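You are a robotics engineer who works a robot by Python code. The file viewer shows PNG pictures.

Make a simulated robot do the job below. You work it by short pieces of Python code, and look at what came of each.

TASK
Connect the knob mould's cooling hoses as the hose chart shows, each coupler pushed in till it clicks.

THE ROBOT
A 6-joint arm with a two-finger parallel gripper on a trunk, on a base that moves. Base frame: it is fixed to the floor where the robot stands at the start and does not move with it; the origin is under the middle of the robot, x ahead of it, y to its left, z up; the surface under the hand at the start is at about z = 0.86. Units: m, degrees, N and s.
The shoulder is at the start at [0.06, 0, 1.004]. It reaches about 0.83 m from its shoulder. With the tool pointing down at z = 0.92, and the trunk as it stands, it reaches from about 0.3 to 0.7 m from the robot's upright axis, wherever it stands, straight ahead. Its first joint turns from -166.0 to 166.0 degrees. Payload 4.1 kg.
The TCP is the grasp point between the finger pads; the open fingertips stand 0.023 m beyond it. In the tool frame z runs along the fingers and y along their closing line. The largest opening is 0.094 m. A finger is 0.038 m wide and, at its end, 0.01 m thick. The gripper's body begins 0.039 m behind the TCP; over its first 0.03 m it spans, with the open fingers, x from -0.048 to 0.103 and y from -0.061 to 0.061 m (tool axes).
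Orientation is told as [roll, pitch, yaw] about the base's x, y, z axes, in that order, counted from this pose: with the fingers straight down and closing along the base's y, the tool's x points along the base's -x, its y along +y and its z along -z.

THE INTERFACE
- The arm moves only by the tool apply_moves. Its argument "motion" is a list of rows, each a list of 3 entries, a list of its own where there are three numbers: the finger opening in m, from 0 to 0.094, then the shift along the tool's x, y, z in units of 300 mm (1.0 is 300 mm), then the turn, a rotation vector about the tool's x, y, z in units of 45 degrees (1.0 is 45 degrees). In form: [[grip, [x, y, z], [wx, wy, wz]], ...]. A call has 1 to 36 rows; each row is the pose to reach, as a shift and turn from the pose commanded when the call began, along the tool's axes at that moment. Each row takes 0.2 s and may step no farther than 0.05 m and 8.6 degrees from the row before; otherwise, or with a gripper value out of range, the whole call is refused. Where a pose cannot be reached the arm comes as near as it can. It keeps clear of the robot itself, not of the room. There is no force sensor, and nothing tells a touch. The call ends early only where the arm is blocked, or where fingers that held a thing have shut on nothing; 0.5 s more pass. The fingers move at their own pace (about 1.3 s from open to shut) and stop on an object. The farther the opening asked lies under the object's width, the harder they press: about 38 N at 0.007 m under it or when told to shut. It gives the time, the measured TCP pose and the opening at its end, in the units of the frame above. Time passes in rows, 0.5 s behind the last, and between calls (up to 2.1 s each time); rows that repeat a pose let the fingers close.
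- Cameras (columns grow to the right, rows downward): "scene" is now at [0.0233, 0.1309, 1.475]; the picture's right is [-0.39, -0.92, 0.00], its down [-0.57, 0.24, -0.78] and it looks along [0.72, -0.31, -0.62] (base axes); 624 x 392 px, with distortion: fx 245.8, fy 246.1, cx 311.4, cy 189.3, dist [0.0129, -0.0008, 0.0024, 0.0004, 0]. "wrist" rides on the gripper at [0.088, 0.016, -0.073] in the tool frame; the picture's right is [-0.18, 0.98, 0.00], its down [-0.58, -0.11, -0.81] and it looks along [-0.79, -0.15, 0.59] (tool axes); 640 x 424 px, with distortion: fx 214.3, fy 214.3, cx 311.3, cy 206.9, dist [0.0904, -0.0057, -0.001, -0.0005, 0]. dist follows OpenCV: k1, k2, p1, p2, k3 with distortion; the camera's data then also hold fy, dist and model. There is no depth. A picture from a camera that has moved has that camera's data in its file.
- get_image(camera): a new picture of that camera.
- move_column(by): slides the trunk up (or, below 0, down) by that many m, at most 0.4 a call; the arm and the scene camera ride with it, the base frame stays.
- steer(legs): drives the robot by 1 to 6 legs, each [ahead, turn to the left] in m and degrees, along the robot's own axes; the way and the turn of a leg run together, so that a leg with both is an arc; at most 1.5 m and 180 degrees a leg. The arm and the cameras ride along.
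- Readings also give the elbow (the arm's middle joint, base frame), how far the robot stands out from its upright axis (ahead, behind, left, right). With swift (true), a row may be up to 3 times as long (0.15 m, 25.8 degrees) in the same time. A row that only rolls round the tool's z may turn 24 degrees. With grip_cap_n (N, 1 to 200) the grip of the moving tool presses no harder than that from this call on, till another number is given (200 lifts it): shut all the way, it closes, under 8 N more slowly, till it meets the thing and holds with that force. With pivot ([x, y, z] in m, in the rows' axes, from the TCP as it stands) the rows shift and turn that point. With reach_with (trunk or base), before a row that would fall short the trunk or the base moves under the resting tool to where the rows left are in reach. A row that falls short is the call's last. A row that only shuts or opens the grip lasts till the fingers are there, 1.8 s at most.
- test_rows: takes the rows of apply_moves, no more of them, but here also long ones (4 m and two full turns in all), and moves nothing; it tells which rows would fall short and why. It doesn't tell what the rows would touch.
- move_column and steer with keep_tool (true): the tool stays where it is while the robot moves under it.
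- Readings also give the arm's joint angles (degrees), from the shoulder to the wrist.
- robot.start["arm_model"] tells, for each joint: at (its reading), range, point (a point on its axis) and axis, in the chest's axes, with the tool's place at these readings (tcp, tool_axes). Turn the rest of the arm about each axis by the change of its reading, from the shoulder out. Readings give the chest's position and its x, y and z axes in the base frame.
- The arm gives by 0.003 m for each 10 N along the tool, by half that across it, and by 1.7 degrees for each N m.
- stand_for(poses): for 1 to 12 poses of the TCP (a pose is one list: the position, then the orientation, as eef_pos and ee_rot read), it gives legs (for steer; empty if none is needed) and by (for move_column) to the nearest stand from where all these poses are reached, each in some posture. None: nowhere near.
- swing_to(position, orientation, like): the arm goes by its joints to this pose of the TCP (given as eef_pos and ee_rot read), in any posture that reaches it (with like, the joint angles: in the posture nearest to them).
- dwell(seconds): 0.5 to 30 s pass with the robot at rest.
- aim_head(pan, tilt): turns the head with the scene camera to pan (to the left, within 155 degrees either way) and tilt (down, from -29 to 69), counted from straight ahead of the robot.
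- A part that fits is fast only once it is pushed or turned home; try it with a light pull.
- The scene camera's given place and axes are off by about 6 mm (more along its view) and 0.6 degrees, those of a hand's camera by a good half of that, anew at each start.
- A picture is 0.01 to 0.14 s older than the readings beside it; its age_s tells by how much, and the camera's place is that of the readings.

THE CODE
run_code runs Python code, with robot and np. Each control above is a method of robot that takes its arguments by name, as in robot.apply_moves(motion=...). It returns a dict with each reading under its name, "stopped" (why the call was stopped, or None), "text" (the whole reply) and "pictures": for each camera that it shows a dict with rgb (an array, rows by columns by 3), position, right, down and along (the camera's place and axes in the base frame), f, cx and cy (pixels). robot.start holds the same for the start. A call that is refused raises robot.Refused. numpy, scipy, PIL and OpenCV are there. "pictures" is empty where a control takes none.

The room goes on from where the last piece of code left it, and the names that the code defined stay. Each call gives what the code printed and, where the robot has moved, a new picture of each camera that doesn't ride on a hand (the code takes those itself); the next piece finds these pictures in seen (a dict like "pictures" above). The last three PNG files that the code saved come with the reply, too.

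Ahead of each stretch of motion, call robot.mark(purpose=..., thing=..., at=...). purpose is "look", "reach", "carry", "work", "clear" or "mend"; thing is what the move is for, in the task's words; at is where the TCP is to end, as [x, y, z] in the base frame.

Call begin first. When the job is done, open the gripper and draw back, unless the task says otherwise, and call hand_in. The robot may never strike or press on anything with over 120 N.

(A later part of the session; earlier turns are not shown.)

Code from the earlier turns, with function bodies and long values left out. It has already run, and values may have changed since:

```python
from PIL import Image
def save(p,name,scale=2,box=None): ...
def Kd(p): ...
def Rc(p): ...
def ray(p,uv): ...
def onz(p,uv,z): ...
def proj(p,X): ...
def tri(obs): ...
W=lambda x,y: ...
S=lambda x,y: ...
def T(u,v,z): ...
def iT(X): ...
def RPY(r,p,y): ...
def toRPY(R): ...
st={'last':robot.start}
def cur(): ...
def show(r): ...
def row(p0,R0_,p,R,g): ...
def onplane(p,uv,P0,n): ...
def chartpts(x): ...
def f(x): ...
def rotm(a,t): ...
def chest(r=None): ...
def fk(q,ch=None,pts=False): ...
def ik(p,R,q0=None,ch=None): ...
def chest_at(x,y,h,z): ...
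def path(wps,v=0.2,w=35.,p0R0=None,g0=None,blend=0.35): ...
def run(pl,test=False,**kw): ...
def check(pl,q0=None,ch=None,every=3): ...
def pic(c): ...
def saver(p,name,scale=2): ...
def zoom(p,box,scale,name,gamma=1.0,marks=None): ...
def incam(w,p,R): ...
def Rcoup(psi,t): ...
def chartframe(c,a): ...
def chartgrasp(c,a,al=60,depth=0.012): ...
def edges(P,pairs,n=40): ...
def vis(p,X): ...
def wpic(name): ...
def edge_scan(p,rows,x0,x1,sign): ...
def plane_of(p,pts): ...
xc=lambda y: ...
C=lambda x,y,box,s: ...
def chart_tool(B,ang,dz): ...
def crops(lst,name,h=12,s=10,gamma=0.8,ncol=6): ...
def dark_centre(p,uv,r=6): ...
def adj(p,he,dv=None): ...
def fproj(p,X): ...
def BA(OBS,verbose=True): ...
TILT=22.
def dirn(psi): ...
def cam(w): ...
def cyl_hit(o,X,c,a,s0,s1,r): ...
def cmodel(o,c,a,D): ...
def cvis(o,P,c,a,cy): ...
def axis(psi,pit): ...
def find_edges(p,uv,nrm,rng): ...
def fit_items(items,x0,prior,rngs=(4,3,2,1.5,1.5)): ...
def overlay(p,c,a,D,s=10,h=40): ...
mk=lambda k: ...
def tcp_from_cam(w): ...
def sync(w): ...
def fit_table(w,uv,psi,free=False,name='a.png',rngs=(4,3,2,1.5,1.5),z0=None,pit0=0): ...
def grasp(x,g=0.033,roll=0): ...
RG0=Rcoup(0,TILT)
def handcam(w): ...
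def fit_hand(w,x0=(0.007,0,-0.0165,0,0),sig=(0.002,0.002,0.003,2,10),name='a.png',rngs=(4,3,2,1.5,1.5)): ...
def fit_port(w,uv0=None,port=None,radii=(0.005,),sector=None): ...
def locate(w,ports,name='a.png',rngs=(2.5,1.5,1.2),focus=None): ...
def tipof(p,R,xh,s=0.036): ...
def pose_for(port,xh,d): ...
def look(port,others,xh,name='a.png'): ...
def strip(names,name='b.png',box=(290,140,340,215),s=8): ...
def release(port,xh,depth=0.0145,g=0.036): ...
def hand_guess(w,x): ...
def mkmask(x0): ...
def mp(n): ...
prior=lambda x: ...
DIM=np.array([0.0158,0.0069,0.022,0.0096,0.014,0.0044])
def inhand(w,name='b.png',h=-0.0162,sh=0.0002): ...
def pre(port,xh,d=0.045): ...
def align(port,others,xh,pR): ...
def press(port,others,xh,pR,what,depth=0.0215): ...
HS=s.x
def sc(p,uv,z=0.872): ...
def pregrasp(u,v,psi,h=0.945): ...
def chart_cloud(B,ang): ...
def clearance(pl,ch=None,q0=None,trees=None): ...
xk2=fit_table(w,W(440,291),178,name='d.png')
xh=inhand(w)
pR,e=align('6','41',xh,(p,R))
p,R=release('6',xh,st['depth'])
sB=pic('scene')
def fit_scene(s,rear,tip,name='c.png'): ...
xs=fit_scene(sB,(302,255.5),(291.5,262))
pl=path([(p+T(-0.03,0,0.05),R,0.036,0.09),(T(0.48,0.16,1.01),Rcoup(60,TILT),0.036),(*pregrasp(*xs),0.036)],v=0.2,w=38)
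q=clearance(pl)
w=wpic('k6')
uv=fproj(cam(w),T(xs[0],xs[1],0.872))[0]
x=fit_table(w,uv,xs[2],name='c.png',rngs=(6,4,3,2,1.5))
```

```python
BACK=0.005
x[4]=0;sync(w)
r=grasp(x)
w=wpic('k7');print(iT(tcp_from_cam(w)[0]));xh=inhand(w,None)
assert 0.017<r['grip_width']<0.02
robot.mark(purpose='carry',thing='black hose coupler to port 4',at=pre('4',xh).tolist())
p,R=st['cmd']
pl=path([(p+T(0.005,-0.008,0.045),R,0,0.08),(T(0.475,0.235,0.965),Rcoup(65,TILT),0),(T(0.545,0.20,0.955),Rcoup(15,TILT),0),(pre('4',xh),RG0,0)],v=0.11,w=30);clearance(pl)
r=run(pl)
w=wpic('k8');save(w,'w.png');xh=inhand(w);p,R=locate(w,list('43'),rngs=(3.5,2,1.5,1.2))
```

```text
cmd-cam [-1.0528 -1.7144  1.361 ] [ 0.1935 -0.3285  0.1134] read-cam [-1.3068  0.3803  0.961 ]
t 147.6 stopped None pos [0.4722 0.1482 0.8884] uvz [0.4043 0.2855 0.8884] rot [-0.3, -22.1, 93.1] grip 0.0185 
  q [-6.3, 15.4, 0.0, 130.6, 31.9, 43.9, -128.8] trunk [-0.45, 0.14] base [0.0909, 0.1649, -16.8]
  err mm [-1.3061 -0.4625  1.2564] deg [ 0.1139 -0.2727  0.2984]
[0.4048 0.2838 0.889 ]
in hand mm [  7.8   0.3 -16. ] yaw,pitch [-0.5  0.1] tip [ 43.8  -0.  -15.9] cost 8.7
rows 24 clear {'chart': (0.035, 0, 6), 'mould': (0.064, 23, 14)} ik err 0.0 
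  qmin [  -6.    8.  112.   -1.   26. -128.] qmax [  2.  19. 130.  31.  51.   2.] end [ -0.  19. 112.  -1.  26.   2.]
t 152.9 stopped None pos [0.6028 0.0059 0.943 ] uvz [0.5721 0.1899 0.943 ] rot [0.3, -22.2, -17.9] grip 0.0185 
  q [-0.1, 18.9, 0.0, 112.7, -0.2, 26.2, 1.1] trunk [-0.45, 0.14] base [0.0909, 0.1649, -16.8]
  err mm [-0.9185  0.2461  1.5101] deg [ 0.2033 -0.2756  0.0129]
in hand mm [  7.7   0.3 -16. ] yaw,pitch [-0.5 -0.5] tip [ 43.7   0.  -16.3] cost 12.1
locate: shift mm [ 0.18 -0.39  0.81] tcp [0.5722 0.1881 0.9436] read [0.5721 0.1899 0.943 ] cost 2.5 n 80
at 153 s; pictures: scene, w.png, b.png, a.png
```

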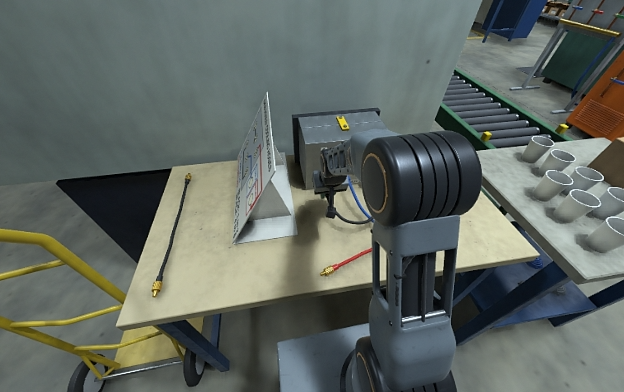

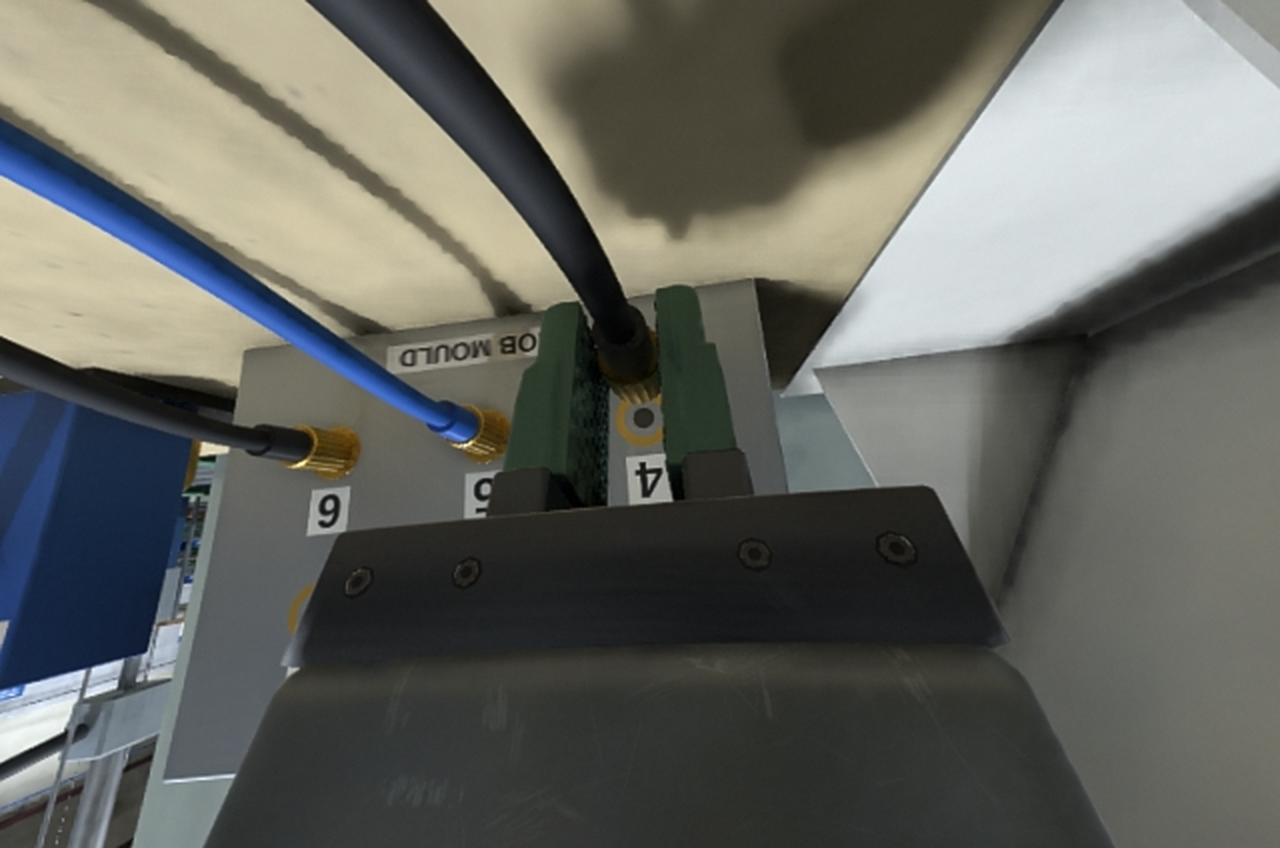

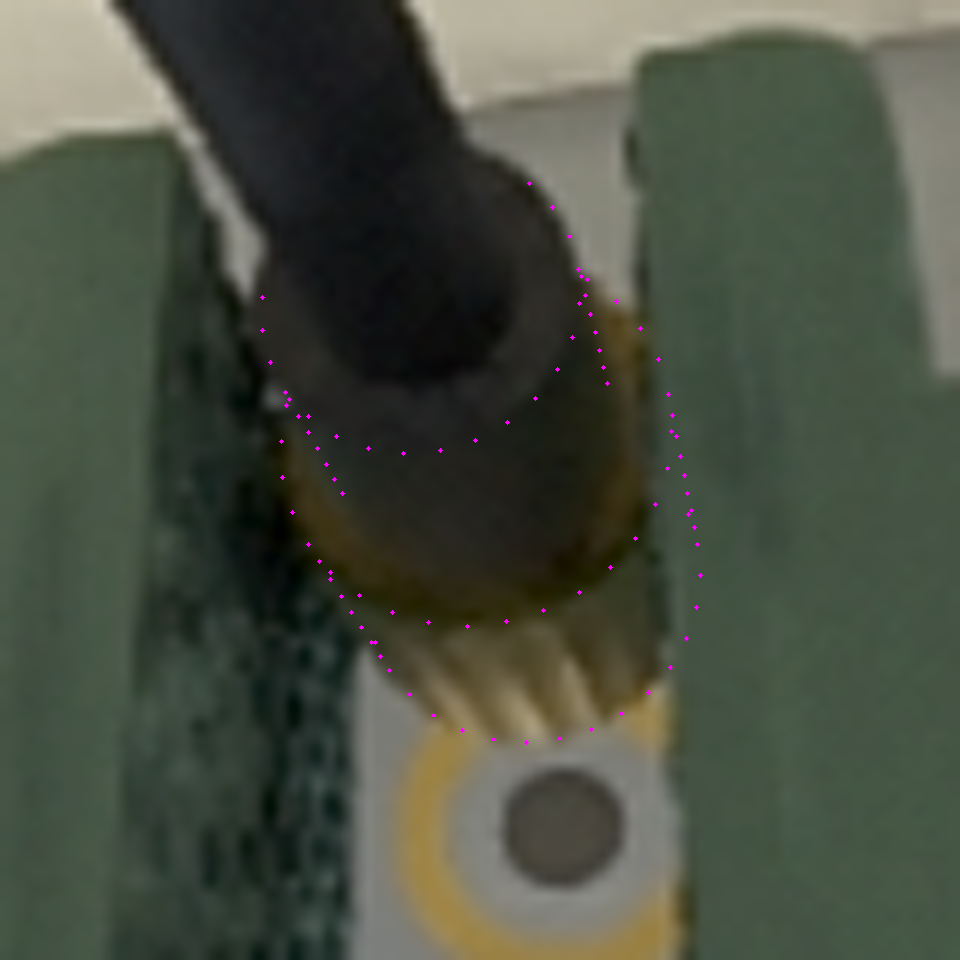

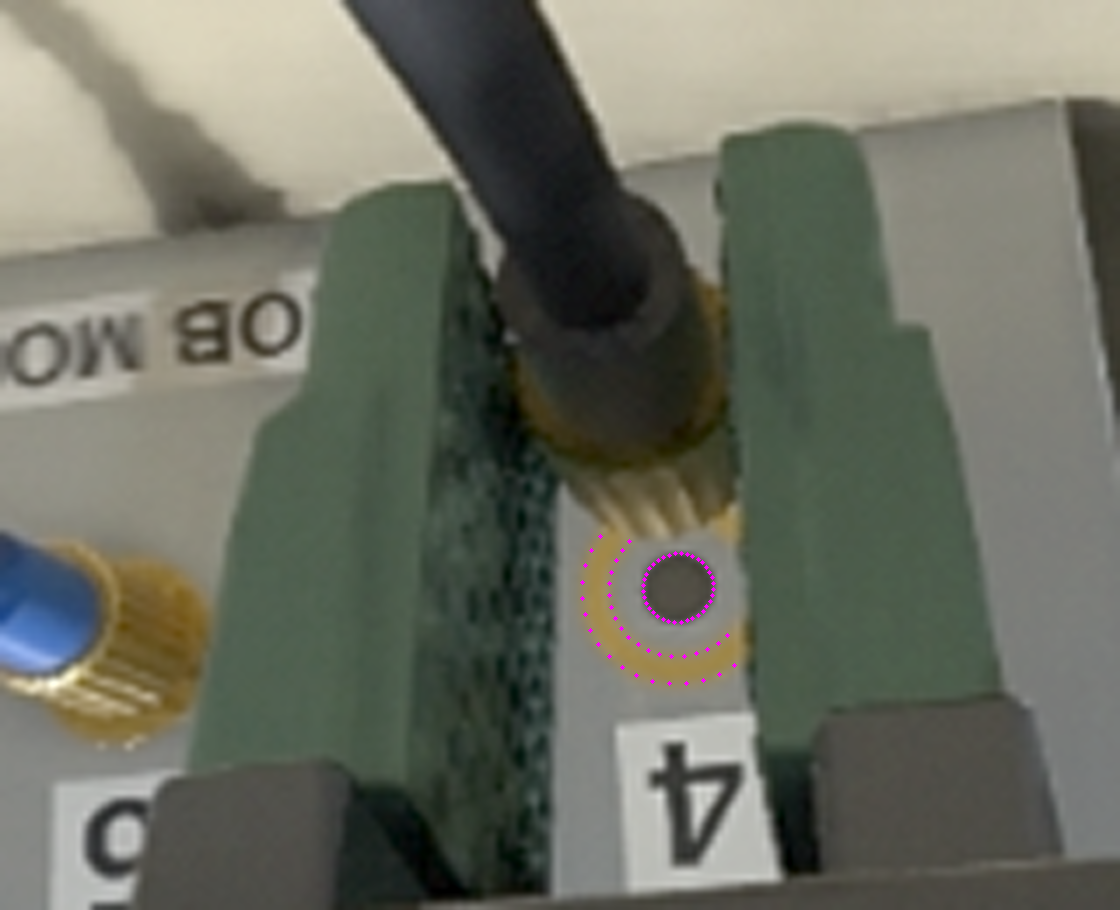

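```python
pR,e=align('4','',xh,(p,R))
if np.hypot(e[1],e[2])<1.6: print(press('4','',xh,pR,'black hose coupler into port 4'))
```

```text
t 154.6 stopped None pos [ 0.6394 -0.0114  0.9427] uvz [0.6123 0.1846 0.9427] rot [-0.4, -22.4, -17.7] grip 0.0185 
  q [0.3, 25.1, 0.0, 103.4, -0.9, 29.0, 1.0] trunk [-0.45, 0.14] base [0.0909, 0.1649, -16.8]
  err mm [-0.7353  1.9489 -0.6863] deg [-0.3224  0.2053 -0.0333]
locate: shift mm [-0.16 -0.6   0.03] tcp [0.6142 0.1835 0.9429] read [0.6123 0.1846 0.9427] cost 2.0 n 20
tip-port mm [-3.79  0.77 -0.51] axis [ 1.     -0.0083 -0.0001] lag mm [-1.21 -0.84  0.5 ]
t 156.0 stopped None pos [ 0.65   -0.0161  0.9421] uvz [0.6238 0.1834 0.9421] rot [0.3, -22.4, -17.9] grip 0.0185 
  q [0.6, 26.8, 0.0, 100.7, 0.2, 30.2, 0.0] trunk [-0.45, 0.14] base [0.0909, 0.1649, -16.8]
  err mm [-2.206   0.7143 -1.2863] deg [0.2937 0.0074 0.034 ]
locate: shift mm [-0.3  -0.85 -0.27] tcp [0.624  0.182  0.9427] read [0.6238 0.1834 0.9421] cost 3.4 n 18
tip-port mm [ 5.98 -0.57 -0.81] axis [ 1.     -0.0084 -0.0026] lag mm [1.98 0.62 0.7 ]
t 157.7 stopped None pos [ 0.6607 -0.0194  0.9427] uvz [0.635  0.1835 0.9427] rot [0.2, -21.9, -18.0] grip 0.0184 
  q [0.6, 28.8, 0.0, 97.4, 0.1, 32.0, 0.2] trunk [-0.45, 0.14] base [0.0909, 0.1649, -16.8]
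  err mm [-4.5094  0.8432 -0.6863] deg [ 0.3598  0.5112 -0.1049]
locate: shift mm [ 0.36 -0.45  1.68] tcp [0.6344 0.1824 0.9432] read [0.635  0.1835 0.9427] cost 3.1 n 7
tip-port mm [16.26 -0.31 -0.66] axis [ 0.9999 -0.0102 -0.0099] lag mm [5.08 0.27 0.23]
t 158.9 stopped None pos [ 0.6605 -0.0195  0.9423] uvz [0.6348 0.1833 0.9423] rot [0.2, -22.9, -17.9] grip 0.0184 
  q [0.7, 28.0, 0.0, 98.8, 0.3, 30.2, -0.2] trunk [-0.45, 0.14] base [0.0911, 0.1649, -16.8]
  err mm [ 3.5664  0.6869 -1.0863] deg [ 0.0521 -0.44   -0.0033]
locate: shift mm [-0.2  -0.95 -0.14] tcp [0.6354 0.1825 0.9425] read [0.6348 0.1833 0.9423] cost 1.6 n 8
tip-port mm [17.53 -0.08 -0.56] axis [ 1.     -0.0064  0.0072] lag mm [-4.15  0.2   0.87]
True
at 159 s; pictures: scene, al.png, a.png, b.png
```

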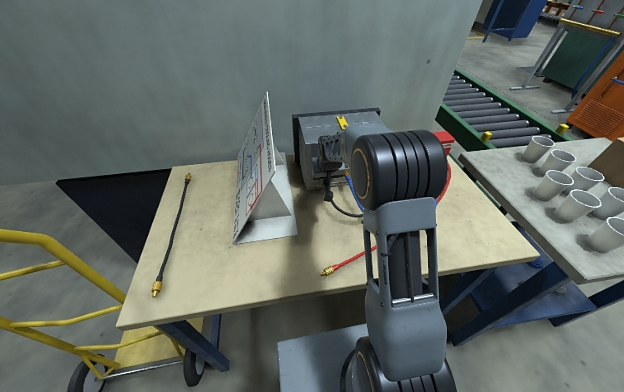

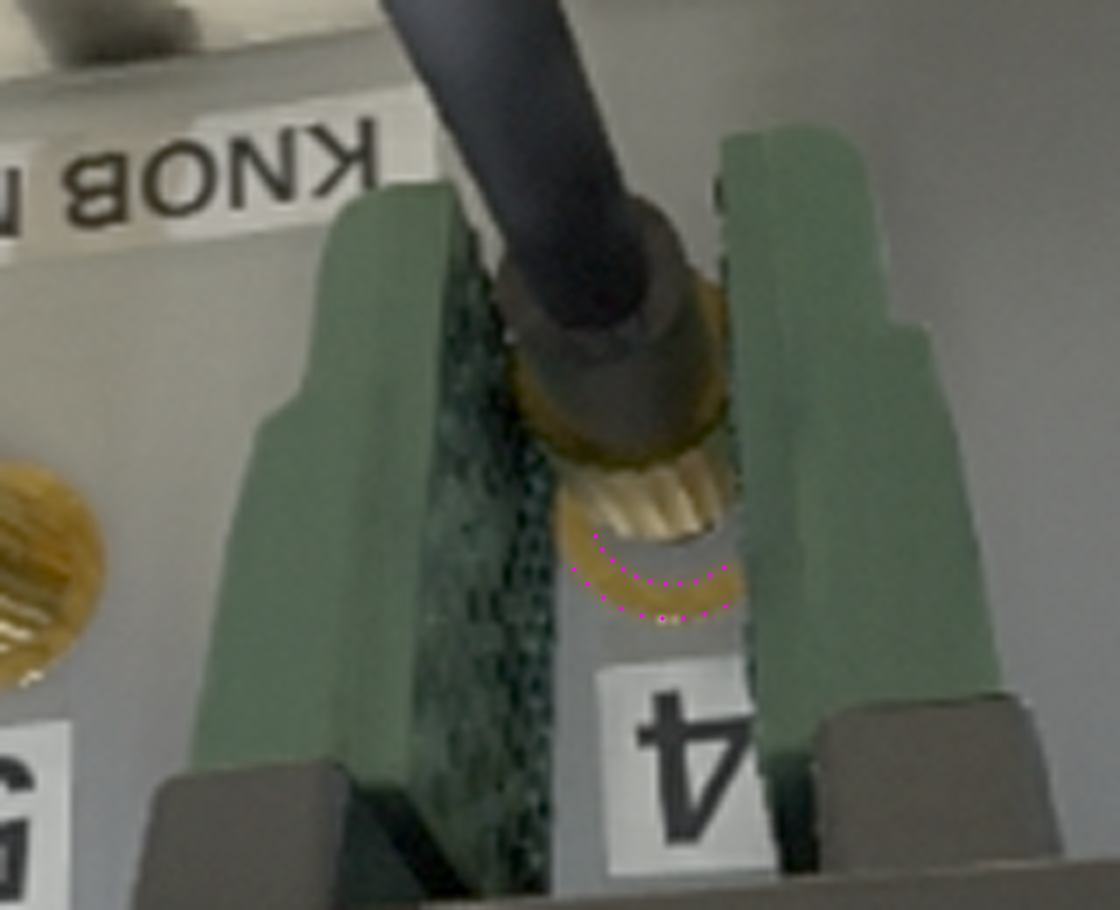

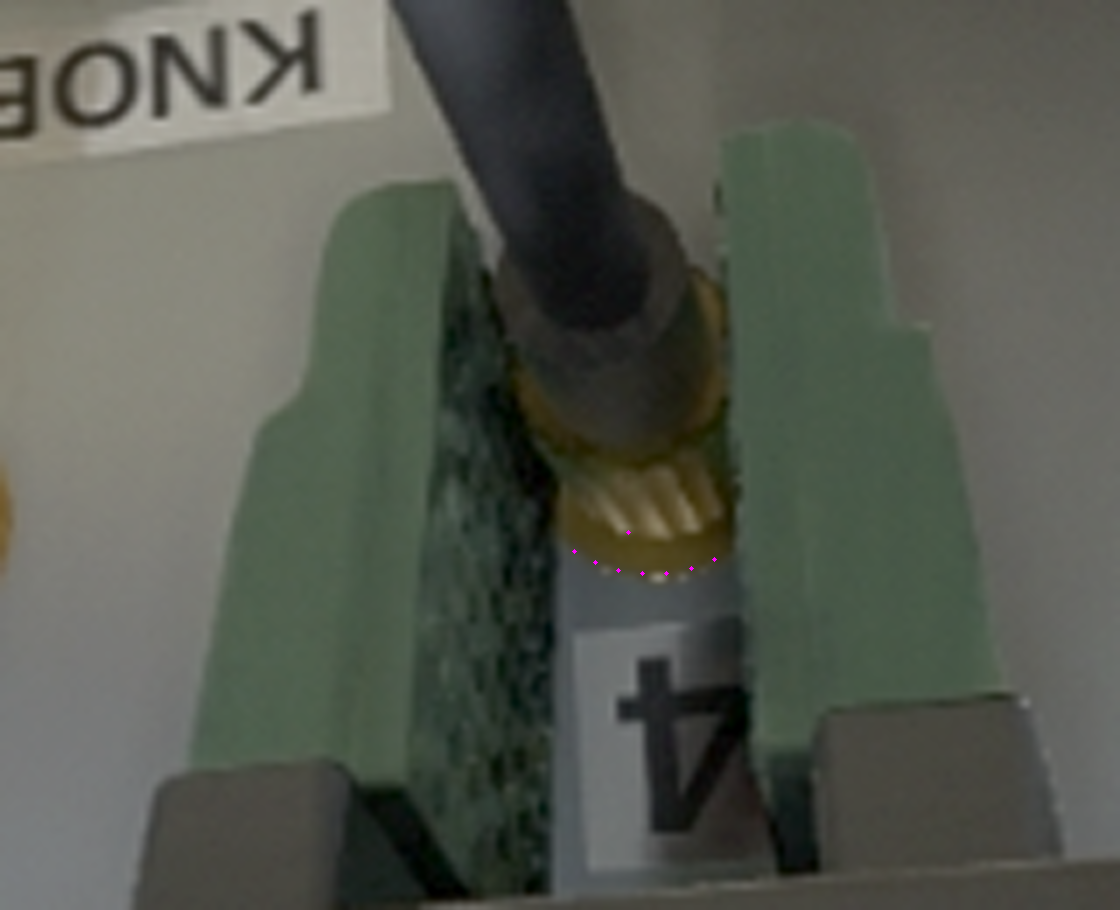

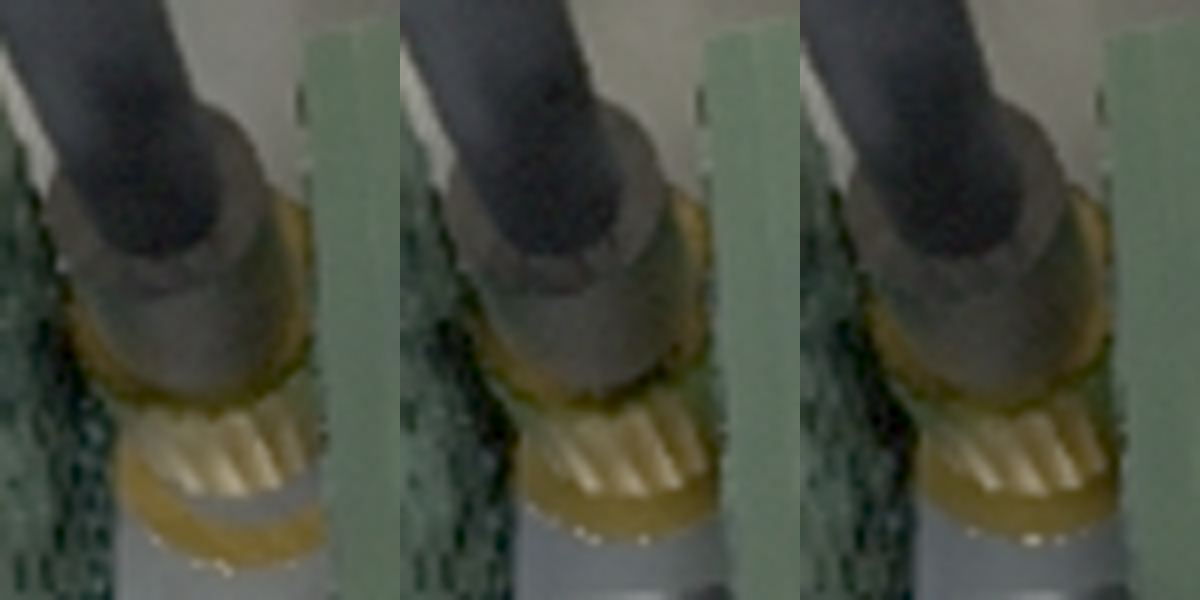

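```python
p,R=release('4',xh,0.0165)
sB=pic('scene')
xs=fit_scene(sB,(331.5,269.5),(320.5,274.5))
pl=path([(p+T(-0.03,0,0.05),R,0.036,0.09),(T(0.46,0.19,1.0),Rcoup(55,TILT),0.036),(*pregrasp(*xs),0.036)],v=0.2,w=38)
q=clearance(pl);clearance([(T(xs[0],xs[1],0.888),Rcoup(xs[2],TILT),0)],q0=q)
run(pl+[(T(xs[0],xs[1],0.915),Rcoup(xs[2],TILT),0.036),(T(xs[0],xs[1],0.886),Rcoup(xs[2],TILT),0.036)],test=True)
robot.mark(purpose='reach',thing='red hose free coupler',at=T(xs[0],xs[1],0.888).tolist())
r=run(pl)
w=wpic('r4');save(w,'w.png')
uv=fproj(cam(w),T(xs[0],xs[1],0.872))[0]
x=fit_table(w,uv,xs[2],name='d.png',rngs=(6,4,3,2,1.5))
```

```text
t 159.8 stopped None pos [ 0.659  -0.0195  0.9434] uvz [0.6334 0.1829 0.9434] rot [0.3, -22.5, -17.8] grip 0.0367 
  q [0.7, 28.2, 0.0, 98.3, 0.4, 31.0, -0.2] trunk [-0.45, 0.14] base [0.0908, 0.1649, -16.8]
  err mm [-1.0974  0.2283  0.0137] deg [ 0.263  -0.0875  0.1343]
scene fit [  0.3497   0.2194 107.5156]
rows 20 clear {'chart': (0.096, 4, 20), 'mould': (0.005, 0, 13)} ik err 0.0 
  qmin [   1.   -1.   98.    0.   32. -133.] qmax [ 11.  28. 138.  28.  56.   0.] end [  10.   -1.  138.   24.   56. -133.]
rows 1 clear {'chart': (0.111, 0, 0), 'mould': (0.231, 0, 18)} ik err 0.0 
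  qmin [   6.    7.  142.   30.   44. -137.] qmax [   6.    7.  142.   30.   44. -137.] end [   6.    7.  142.   30.   44. -137.]
every row is in reach
t 164.3 stopped None pos [0.3992 0.081  0.9464] uvz [0.3553 0.1992 0.9464] rot [0.0, -22.1, 89.9] grip 0.0367 
  q [10.0, -0.9, 0.0, 138.4, 24.1, 55.3, -133.1] trunk [-0.45, 0.14] base [0.0909, 0.1649, -16.8]
  err mm [-1.0399  0.6863  1.4   ] deg [ 0.1    -0.0003  0.1844]
coupler [  0.3499   0.2204   0.872  107.5411  -0.3302] cost 25.3
at 164 s; pictures: scene, c.png, w.png, d.png
```

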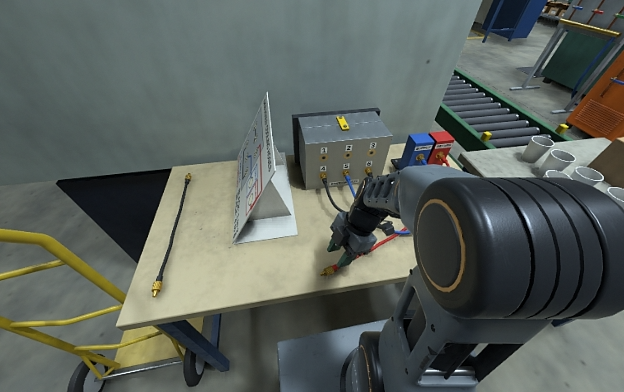

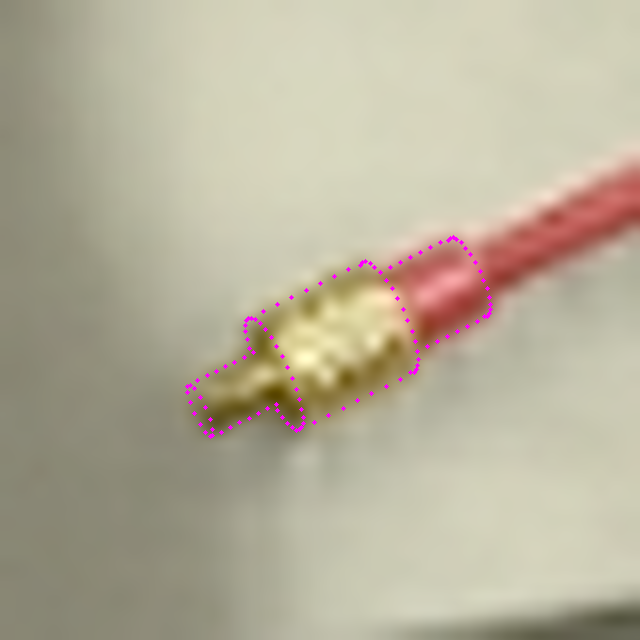

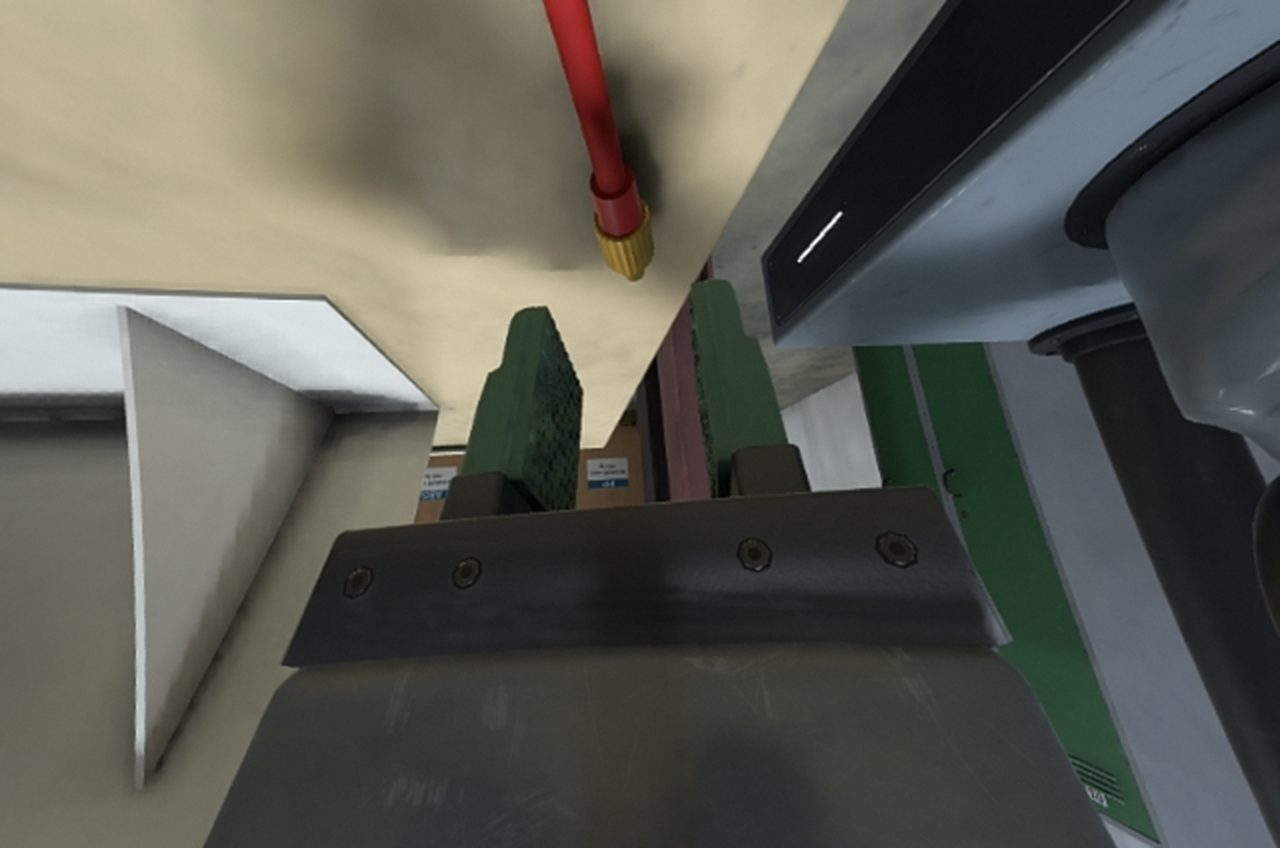

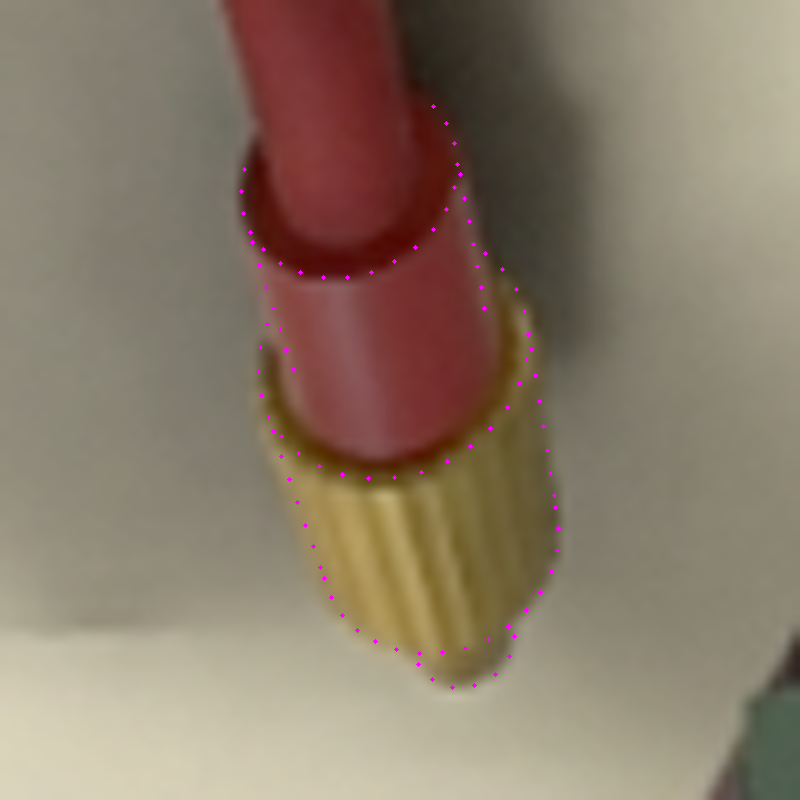

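```python
x[4]=0;sync(w)
r=grasp(x)
w=wpic('r5');print(iT(tcp_from_cam(w)[0]));xh=inhand(w,None)
assert 0.017<r['grip_width']<0.02
robot.mark(purpose='carry',thing='red hose coupler to port 3',at=pre('3',xh).tolist())
p,R=st['cmd']
pl=path([(p+T(0.005,-0.012,0.045),R,0,0.08),(T(0.42,0.10,0.99),Rcoup(60,TILT),0),(T(0.52,0.045,1.018),Rcoup(15,TILT),0),(pre('3',xh),RG0,0)],v=0.11,w=30);clearance(pl)
r=run(pl)
w=wpic('r6');save(w,'w.png');xh=inhand(w);p,R=locate(w,list('321'),rngs=(3.5,2,1.5,1.2))
```

```text
cmd-cam [ 0.6436 -1.086  -0.2444] [-0.0484 -0.0002 -0.1926] read-cam [-0.3963 -0.3997  1.1556]
t 167.1 stopped None pos [0.4007 0.0971 0.8889] uvz [0.3518 0.2149 0.8889] rot [0.0, -22.1, 89.5] grip 0.0184 
  q [7.1, 7.7, 0.0, 142.0, 29.9, 43.6, -137.8] trunk [-0.45, 0.14] base [0.0909, 0.1649, -16.8]
  err mm [ 0.4449 -0.6924  1.3759] deg [ 0.1    -0.0007 -0.2411]
[0.35   0.2145 0.8874]
in hand mm [  5.8   0.6 -16. ] yaw,pitch [-0.6 -0.4] tip [ 41.8   0.2 -16.3] cost 12.8
rows 23 clear {'chart': (0.113, 0, 0), 'mould': (0.063, 22, 3)} ik err 0.0 
  qmin [   7.   -0.  101.   11.   42. -137.] qmax [ 26.  17. 142.  29.  54. -27.] end [ 21.  17. 101.  11.  42. -27.]
t 172.2 stopped None pos [ 0.5553 -0.1483  1.0151] uvz [0.5741 0.0286 1.0151] rot [-0.1, -22.0, -17.9] grip 0.0183 
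  q [21.0, 17.4, 0.0, 100.7, 10.9, 41.7, -27.0] trunk [-0.45, 0.14] base [0.0909, 0.1649, -16.8]
  err mm [-0.4751 -1.365  -1.2368] deg [-0.0883  0.0284 -0.1375]
in hand mm [  5.7   0.4 -16. ] yaw,pitch [ 0.1 -0.4] tip [ 41.7   0.5 -16.3] cost 20.1
locate: shift mm [ 0.35 -0.08  0.51] tcp [0.5748 0.0281 1.0165] read [0.5741 0.0286 1.0151] cost 3.8 n 292
at 172 s; pictures: scene, w.png, b.png, a.png
```

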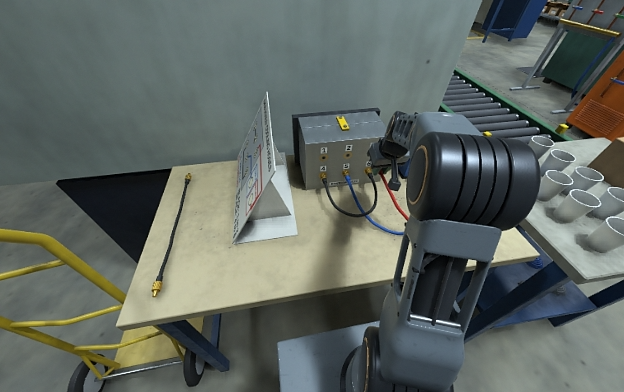

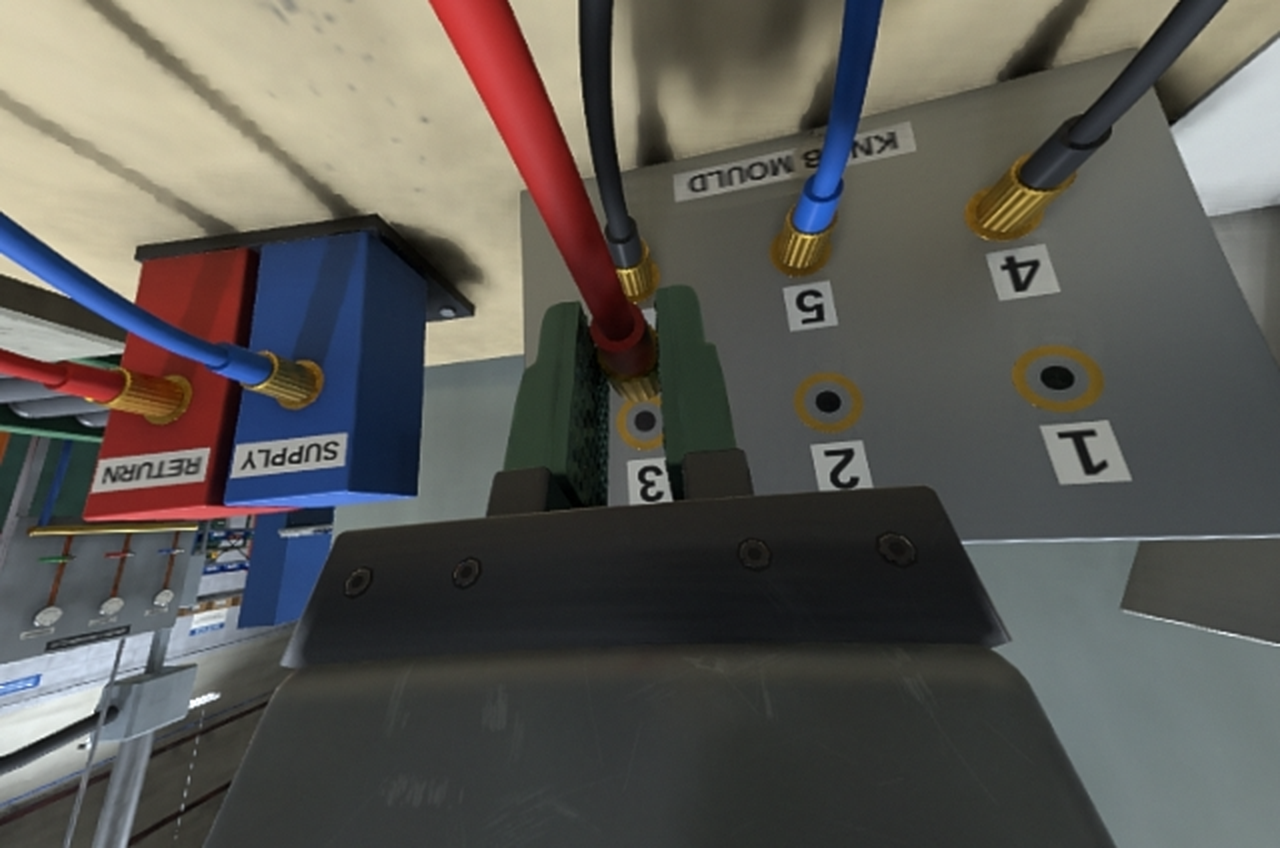

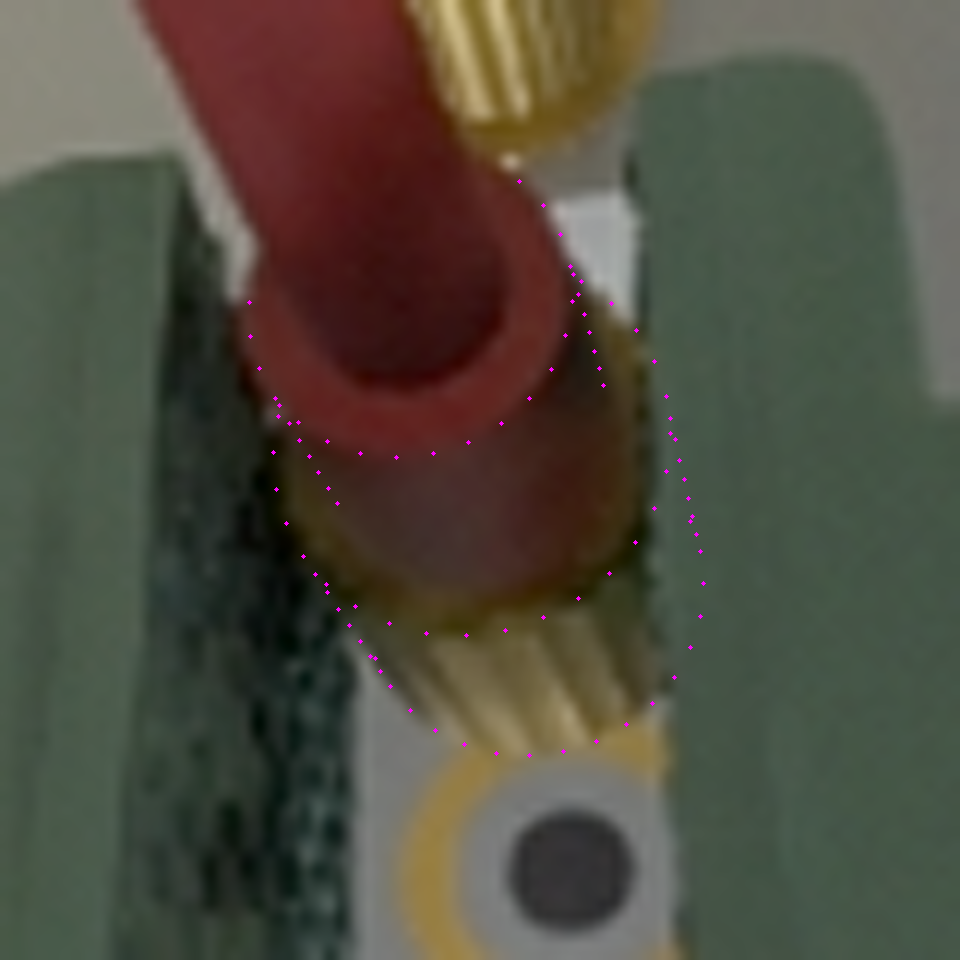

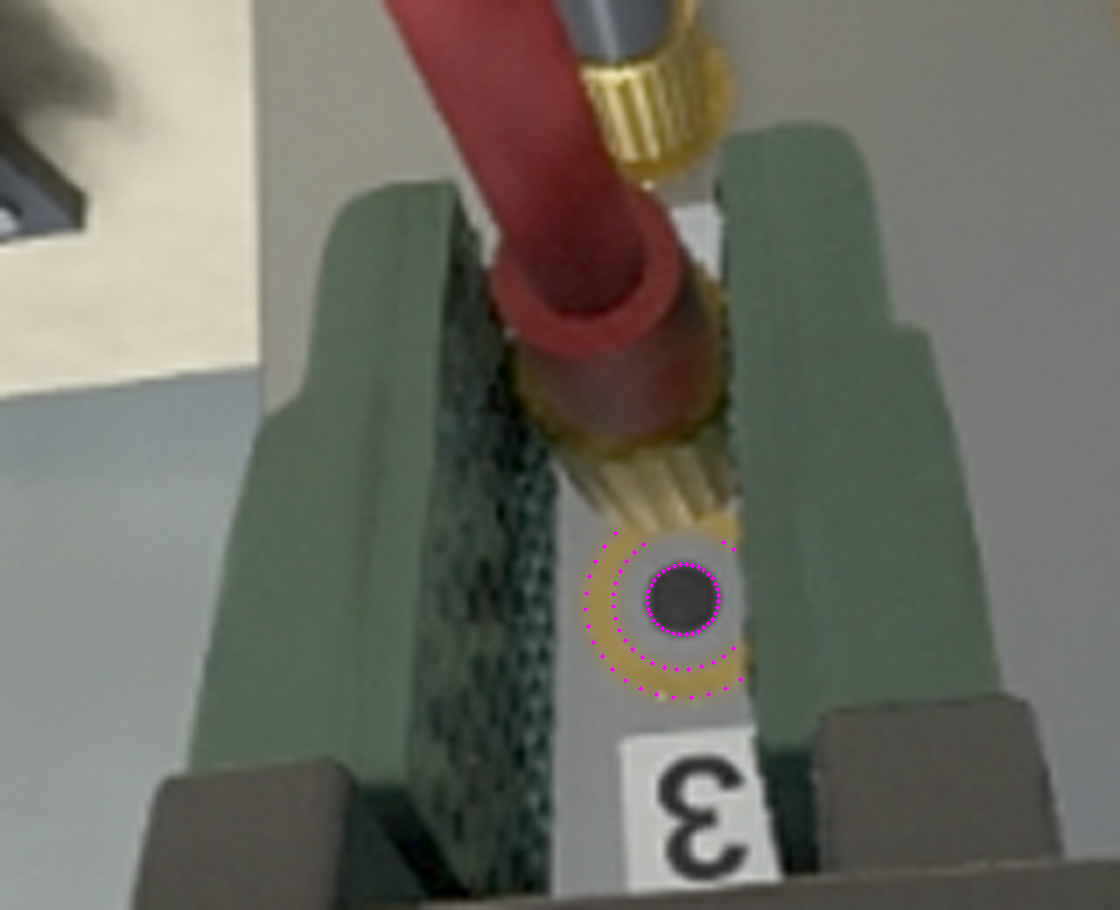

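```python
pR,e=align('3','21',xh,(p,R))
if np.hypot(e[1],e[2])<1.6: print(press('3','21',xh,pR,'red hose coupler into port 3'))
```

```text
t 173.7 stopped None pos [ 0.59   -0.1651  1.0188] uvz [0.6122 0.0232 1.0188] rot [0.4, -22.4, -18.2] grip 0.0183 
  q [20.1, 23.7, 0.0, 91.4, 10.8, 44.3, -25.6] trunk [-0.45, 0.14] base [0.0909, 0.1649, -16.8]
  err mm [-2.383   0.2722  0.4322] deg [ 0.3402 -0.1497  0.0565]
locate: shift mm [-0.02 -0.18 -0.17] tcp [0.6136 0.0233 1.018 ] read [0.6122 0.0232 1.0188] cost 3.6 n 237
tip-port mm [-5.95  0.61 -0.35] axis [1.     0.0001 0.001 ] lag mm [ 0.96 -0.36  0.4 ]
t 175.0 stopped None pos [ 0.6025 -0.1689  1.0182] uvz [0.6253 0.0234 1.0182] rot [-0.2, -22.1, -18.4] grip 0.0183 
  q [19.4, 25.8, 0.0, 88.1, 9.2, 45.4, -23.4] trunk [-0.45, 0.14] base [0.0908, 0.1649, -16.8]
  err mm [-2.3198  0.4753 -0.1678] deg [-0.0932  0.3085 -0.3715]
locate: shift mm [-0.39  0.4   0.22] tcp [0.6251 0.0227 1.0181] read [0.6253 0.0234 1.0182] cost 5.5 n 202
tip-port mm [ 5.47 -0.45 -0.38] axis [ 0.9999 -0.0104 -0.0038] lag mm [2.47 0.16 0.22]
t 176.5 stopped None pos [ 0.6109 -0.1724  1.02  ] uvz [0.6344 0.0226 1.02  ] rot [0.1, -21.5, -18.4] grip 0.0183 
  q [19.1, 27.9, 0.0, 84.8, 8.7, 47.1, -22.5] trunk [-0.45, 0.14] base [0.0908, 0.1649, -16.8]
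  err mm [-6.7519 -0.2893  1.6322] deg [ 0.3586  0.7913 -0.2584]
locate: shift mm [-0.9  -0.73  1.45] tcp [0.6347 0.0228 1.0187] read [0.6344 0.0226 1.02  ] cost 4.9 n 153
tip-port mm [14.86 -0.27 -0.31] axis [ 0.9998 -0.0083 -0.0156] lag mm [ 6.39  0.05 -0.34]
t 177.7 stopped None pos [ 0.6107 -0.1722  1.0195] uvz [0.6341 0.0227 1.0195] rot [-0.3, -22.4, -18.4] grip 0.0183 
  q [19.2, 26.8, 0.0, 86.5, 9.1, 45.5, -22.9] trunk [-0.45, 0.14] base [0.0912, 0.1648, -16.8]
  err mm [ 2.6386 -0.16    1.1322] deg [-0.2748  0.0525 -0.41  ]
locate: shift mm [-0.97 -2.    0.84] tcp [0.6342 0.023  1.0183] read [0.6341 0.0227 1.0195] cost 7.7 n 152
tip-port mm [14.61 -0.27 -0.05] axis [ 0.9999 -0.0115 -0.0002] lag mm [-2.76 -0.13  0.04]
True
at 178 s; pictures: scene, al.png, a.png, b.png
```

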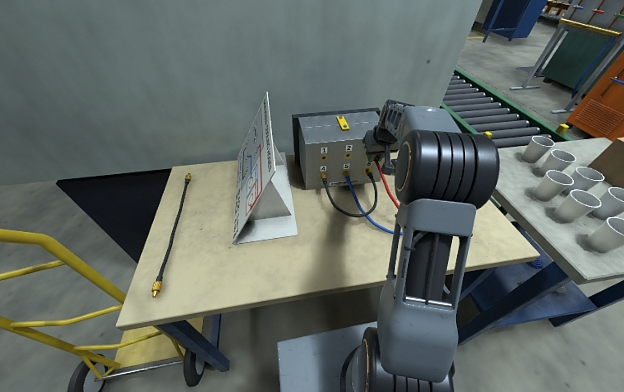

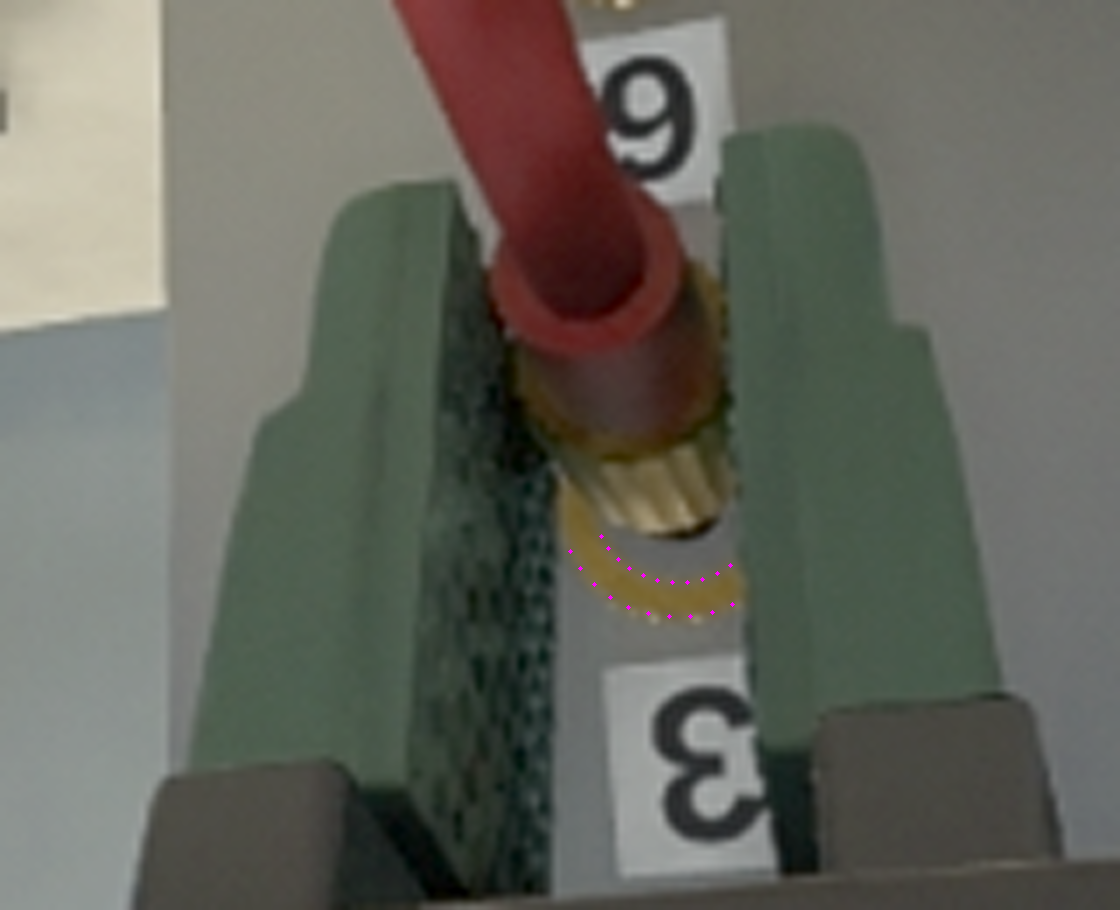

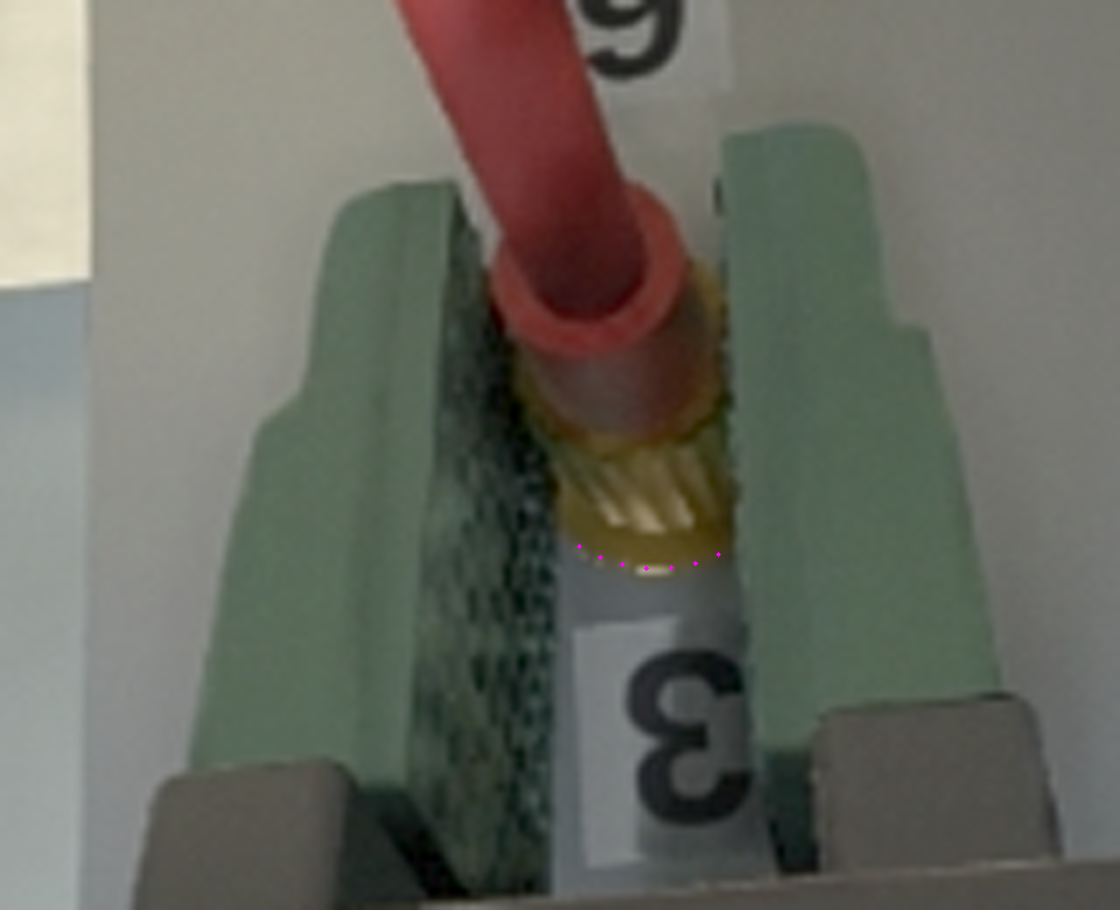

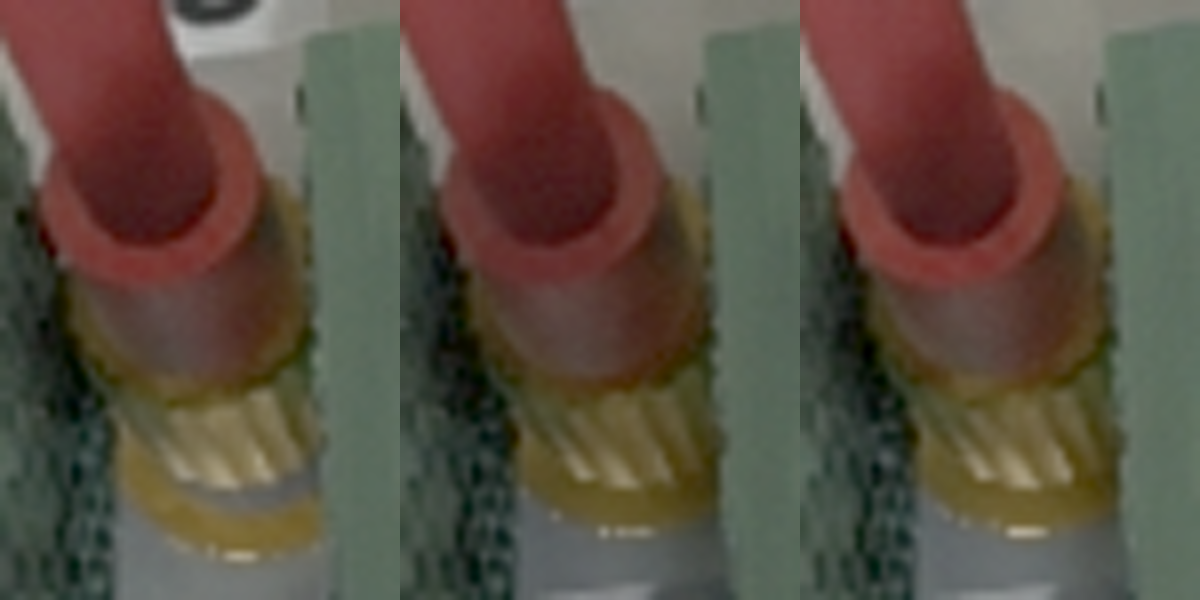

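```python
p,R=release('3',xh,st['depth'])
pl=path([(p+T(-0.03,0,0.045),R,0.036,0.09),(T(0.37,0.30,1.05),Rcoup(70,TILT),0.036),(T(0.33,0.52,1.02),Rcoup(128,TILT),0.036),(T(0.365,0.645,0.98),Rcoup(166,TILT),0.036),(T(0.411,0.665,0.945),Rcoup(177,TILT),0.036)],v=0.22,w=38)
q=clearance(pl);run(pl,test=True)
robot.mark(purpose='reach',thing='second black hose coupler',at=T(0.399,0.666,0.888).tolist())
r=run(pl)
w=wpic('m1');save(w,'w.png');sC=pic('scene');zoom(sC,(280,110,480,270),7,'s.png')
uv=fproj(cam(w),T(xk2[0],xk2[1],0.872))[0]
x=fit_table(w,uv,178.3,name='d.png',rngs=(6,4,3,2,1.5))
```

```text
t 178.6 stopped None pos [ 0.6105 -0.1723  1.0205] uvz [0.6339 0.0226 1.0205] rot [-0.3, -22.5, -18.2] grip 0.0363 
  q [19.2, 27.0, 0.0, 86.1, 9.2, 45.7, -23.2] trunk [-0.45, 0.14] base [0.0908, 0.1649, -16.8]
  err mm [-0.2746 -0.3164  2.1322] deg [-0.3059 -0.0431 -0.2103]
rows 29 clear {'chart': (0.042, 15, 18), 'mould': (0.006, 0, 3)} ik err 0.0 
  qmin [ -52.  -16.   49.    9.   46. -128.] qmax [ 20.  56. 132.  26.  88. -23.] end [ -51.   56.   49.   18.   88. -128.]
every row is in reach
t 184.8 stopped None pos [0.5961 0.5082 0.9408] uvz [0.4122 0.6661 0.9408] rot [0.1, -21.6, 159.0] grip 0.0363 
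  q [-50.6, 56.7, 0.0, 48.7, 17.5, 87.7, -128.3] trunk [-0.45, 0.14] base [0.0909, 0.1649, -16.8]
  err mm [ 1.21    1.0971 -4.2   ] deg [-0.2294 -0.3406 -0.1629]
coupler [  0.392    0.6657   0.8717 179.2682  -0.4577] cost 25.7
at 185 s; pictures: scene, w.png, s.png, d.png
```

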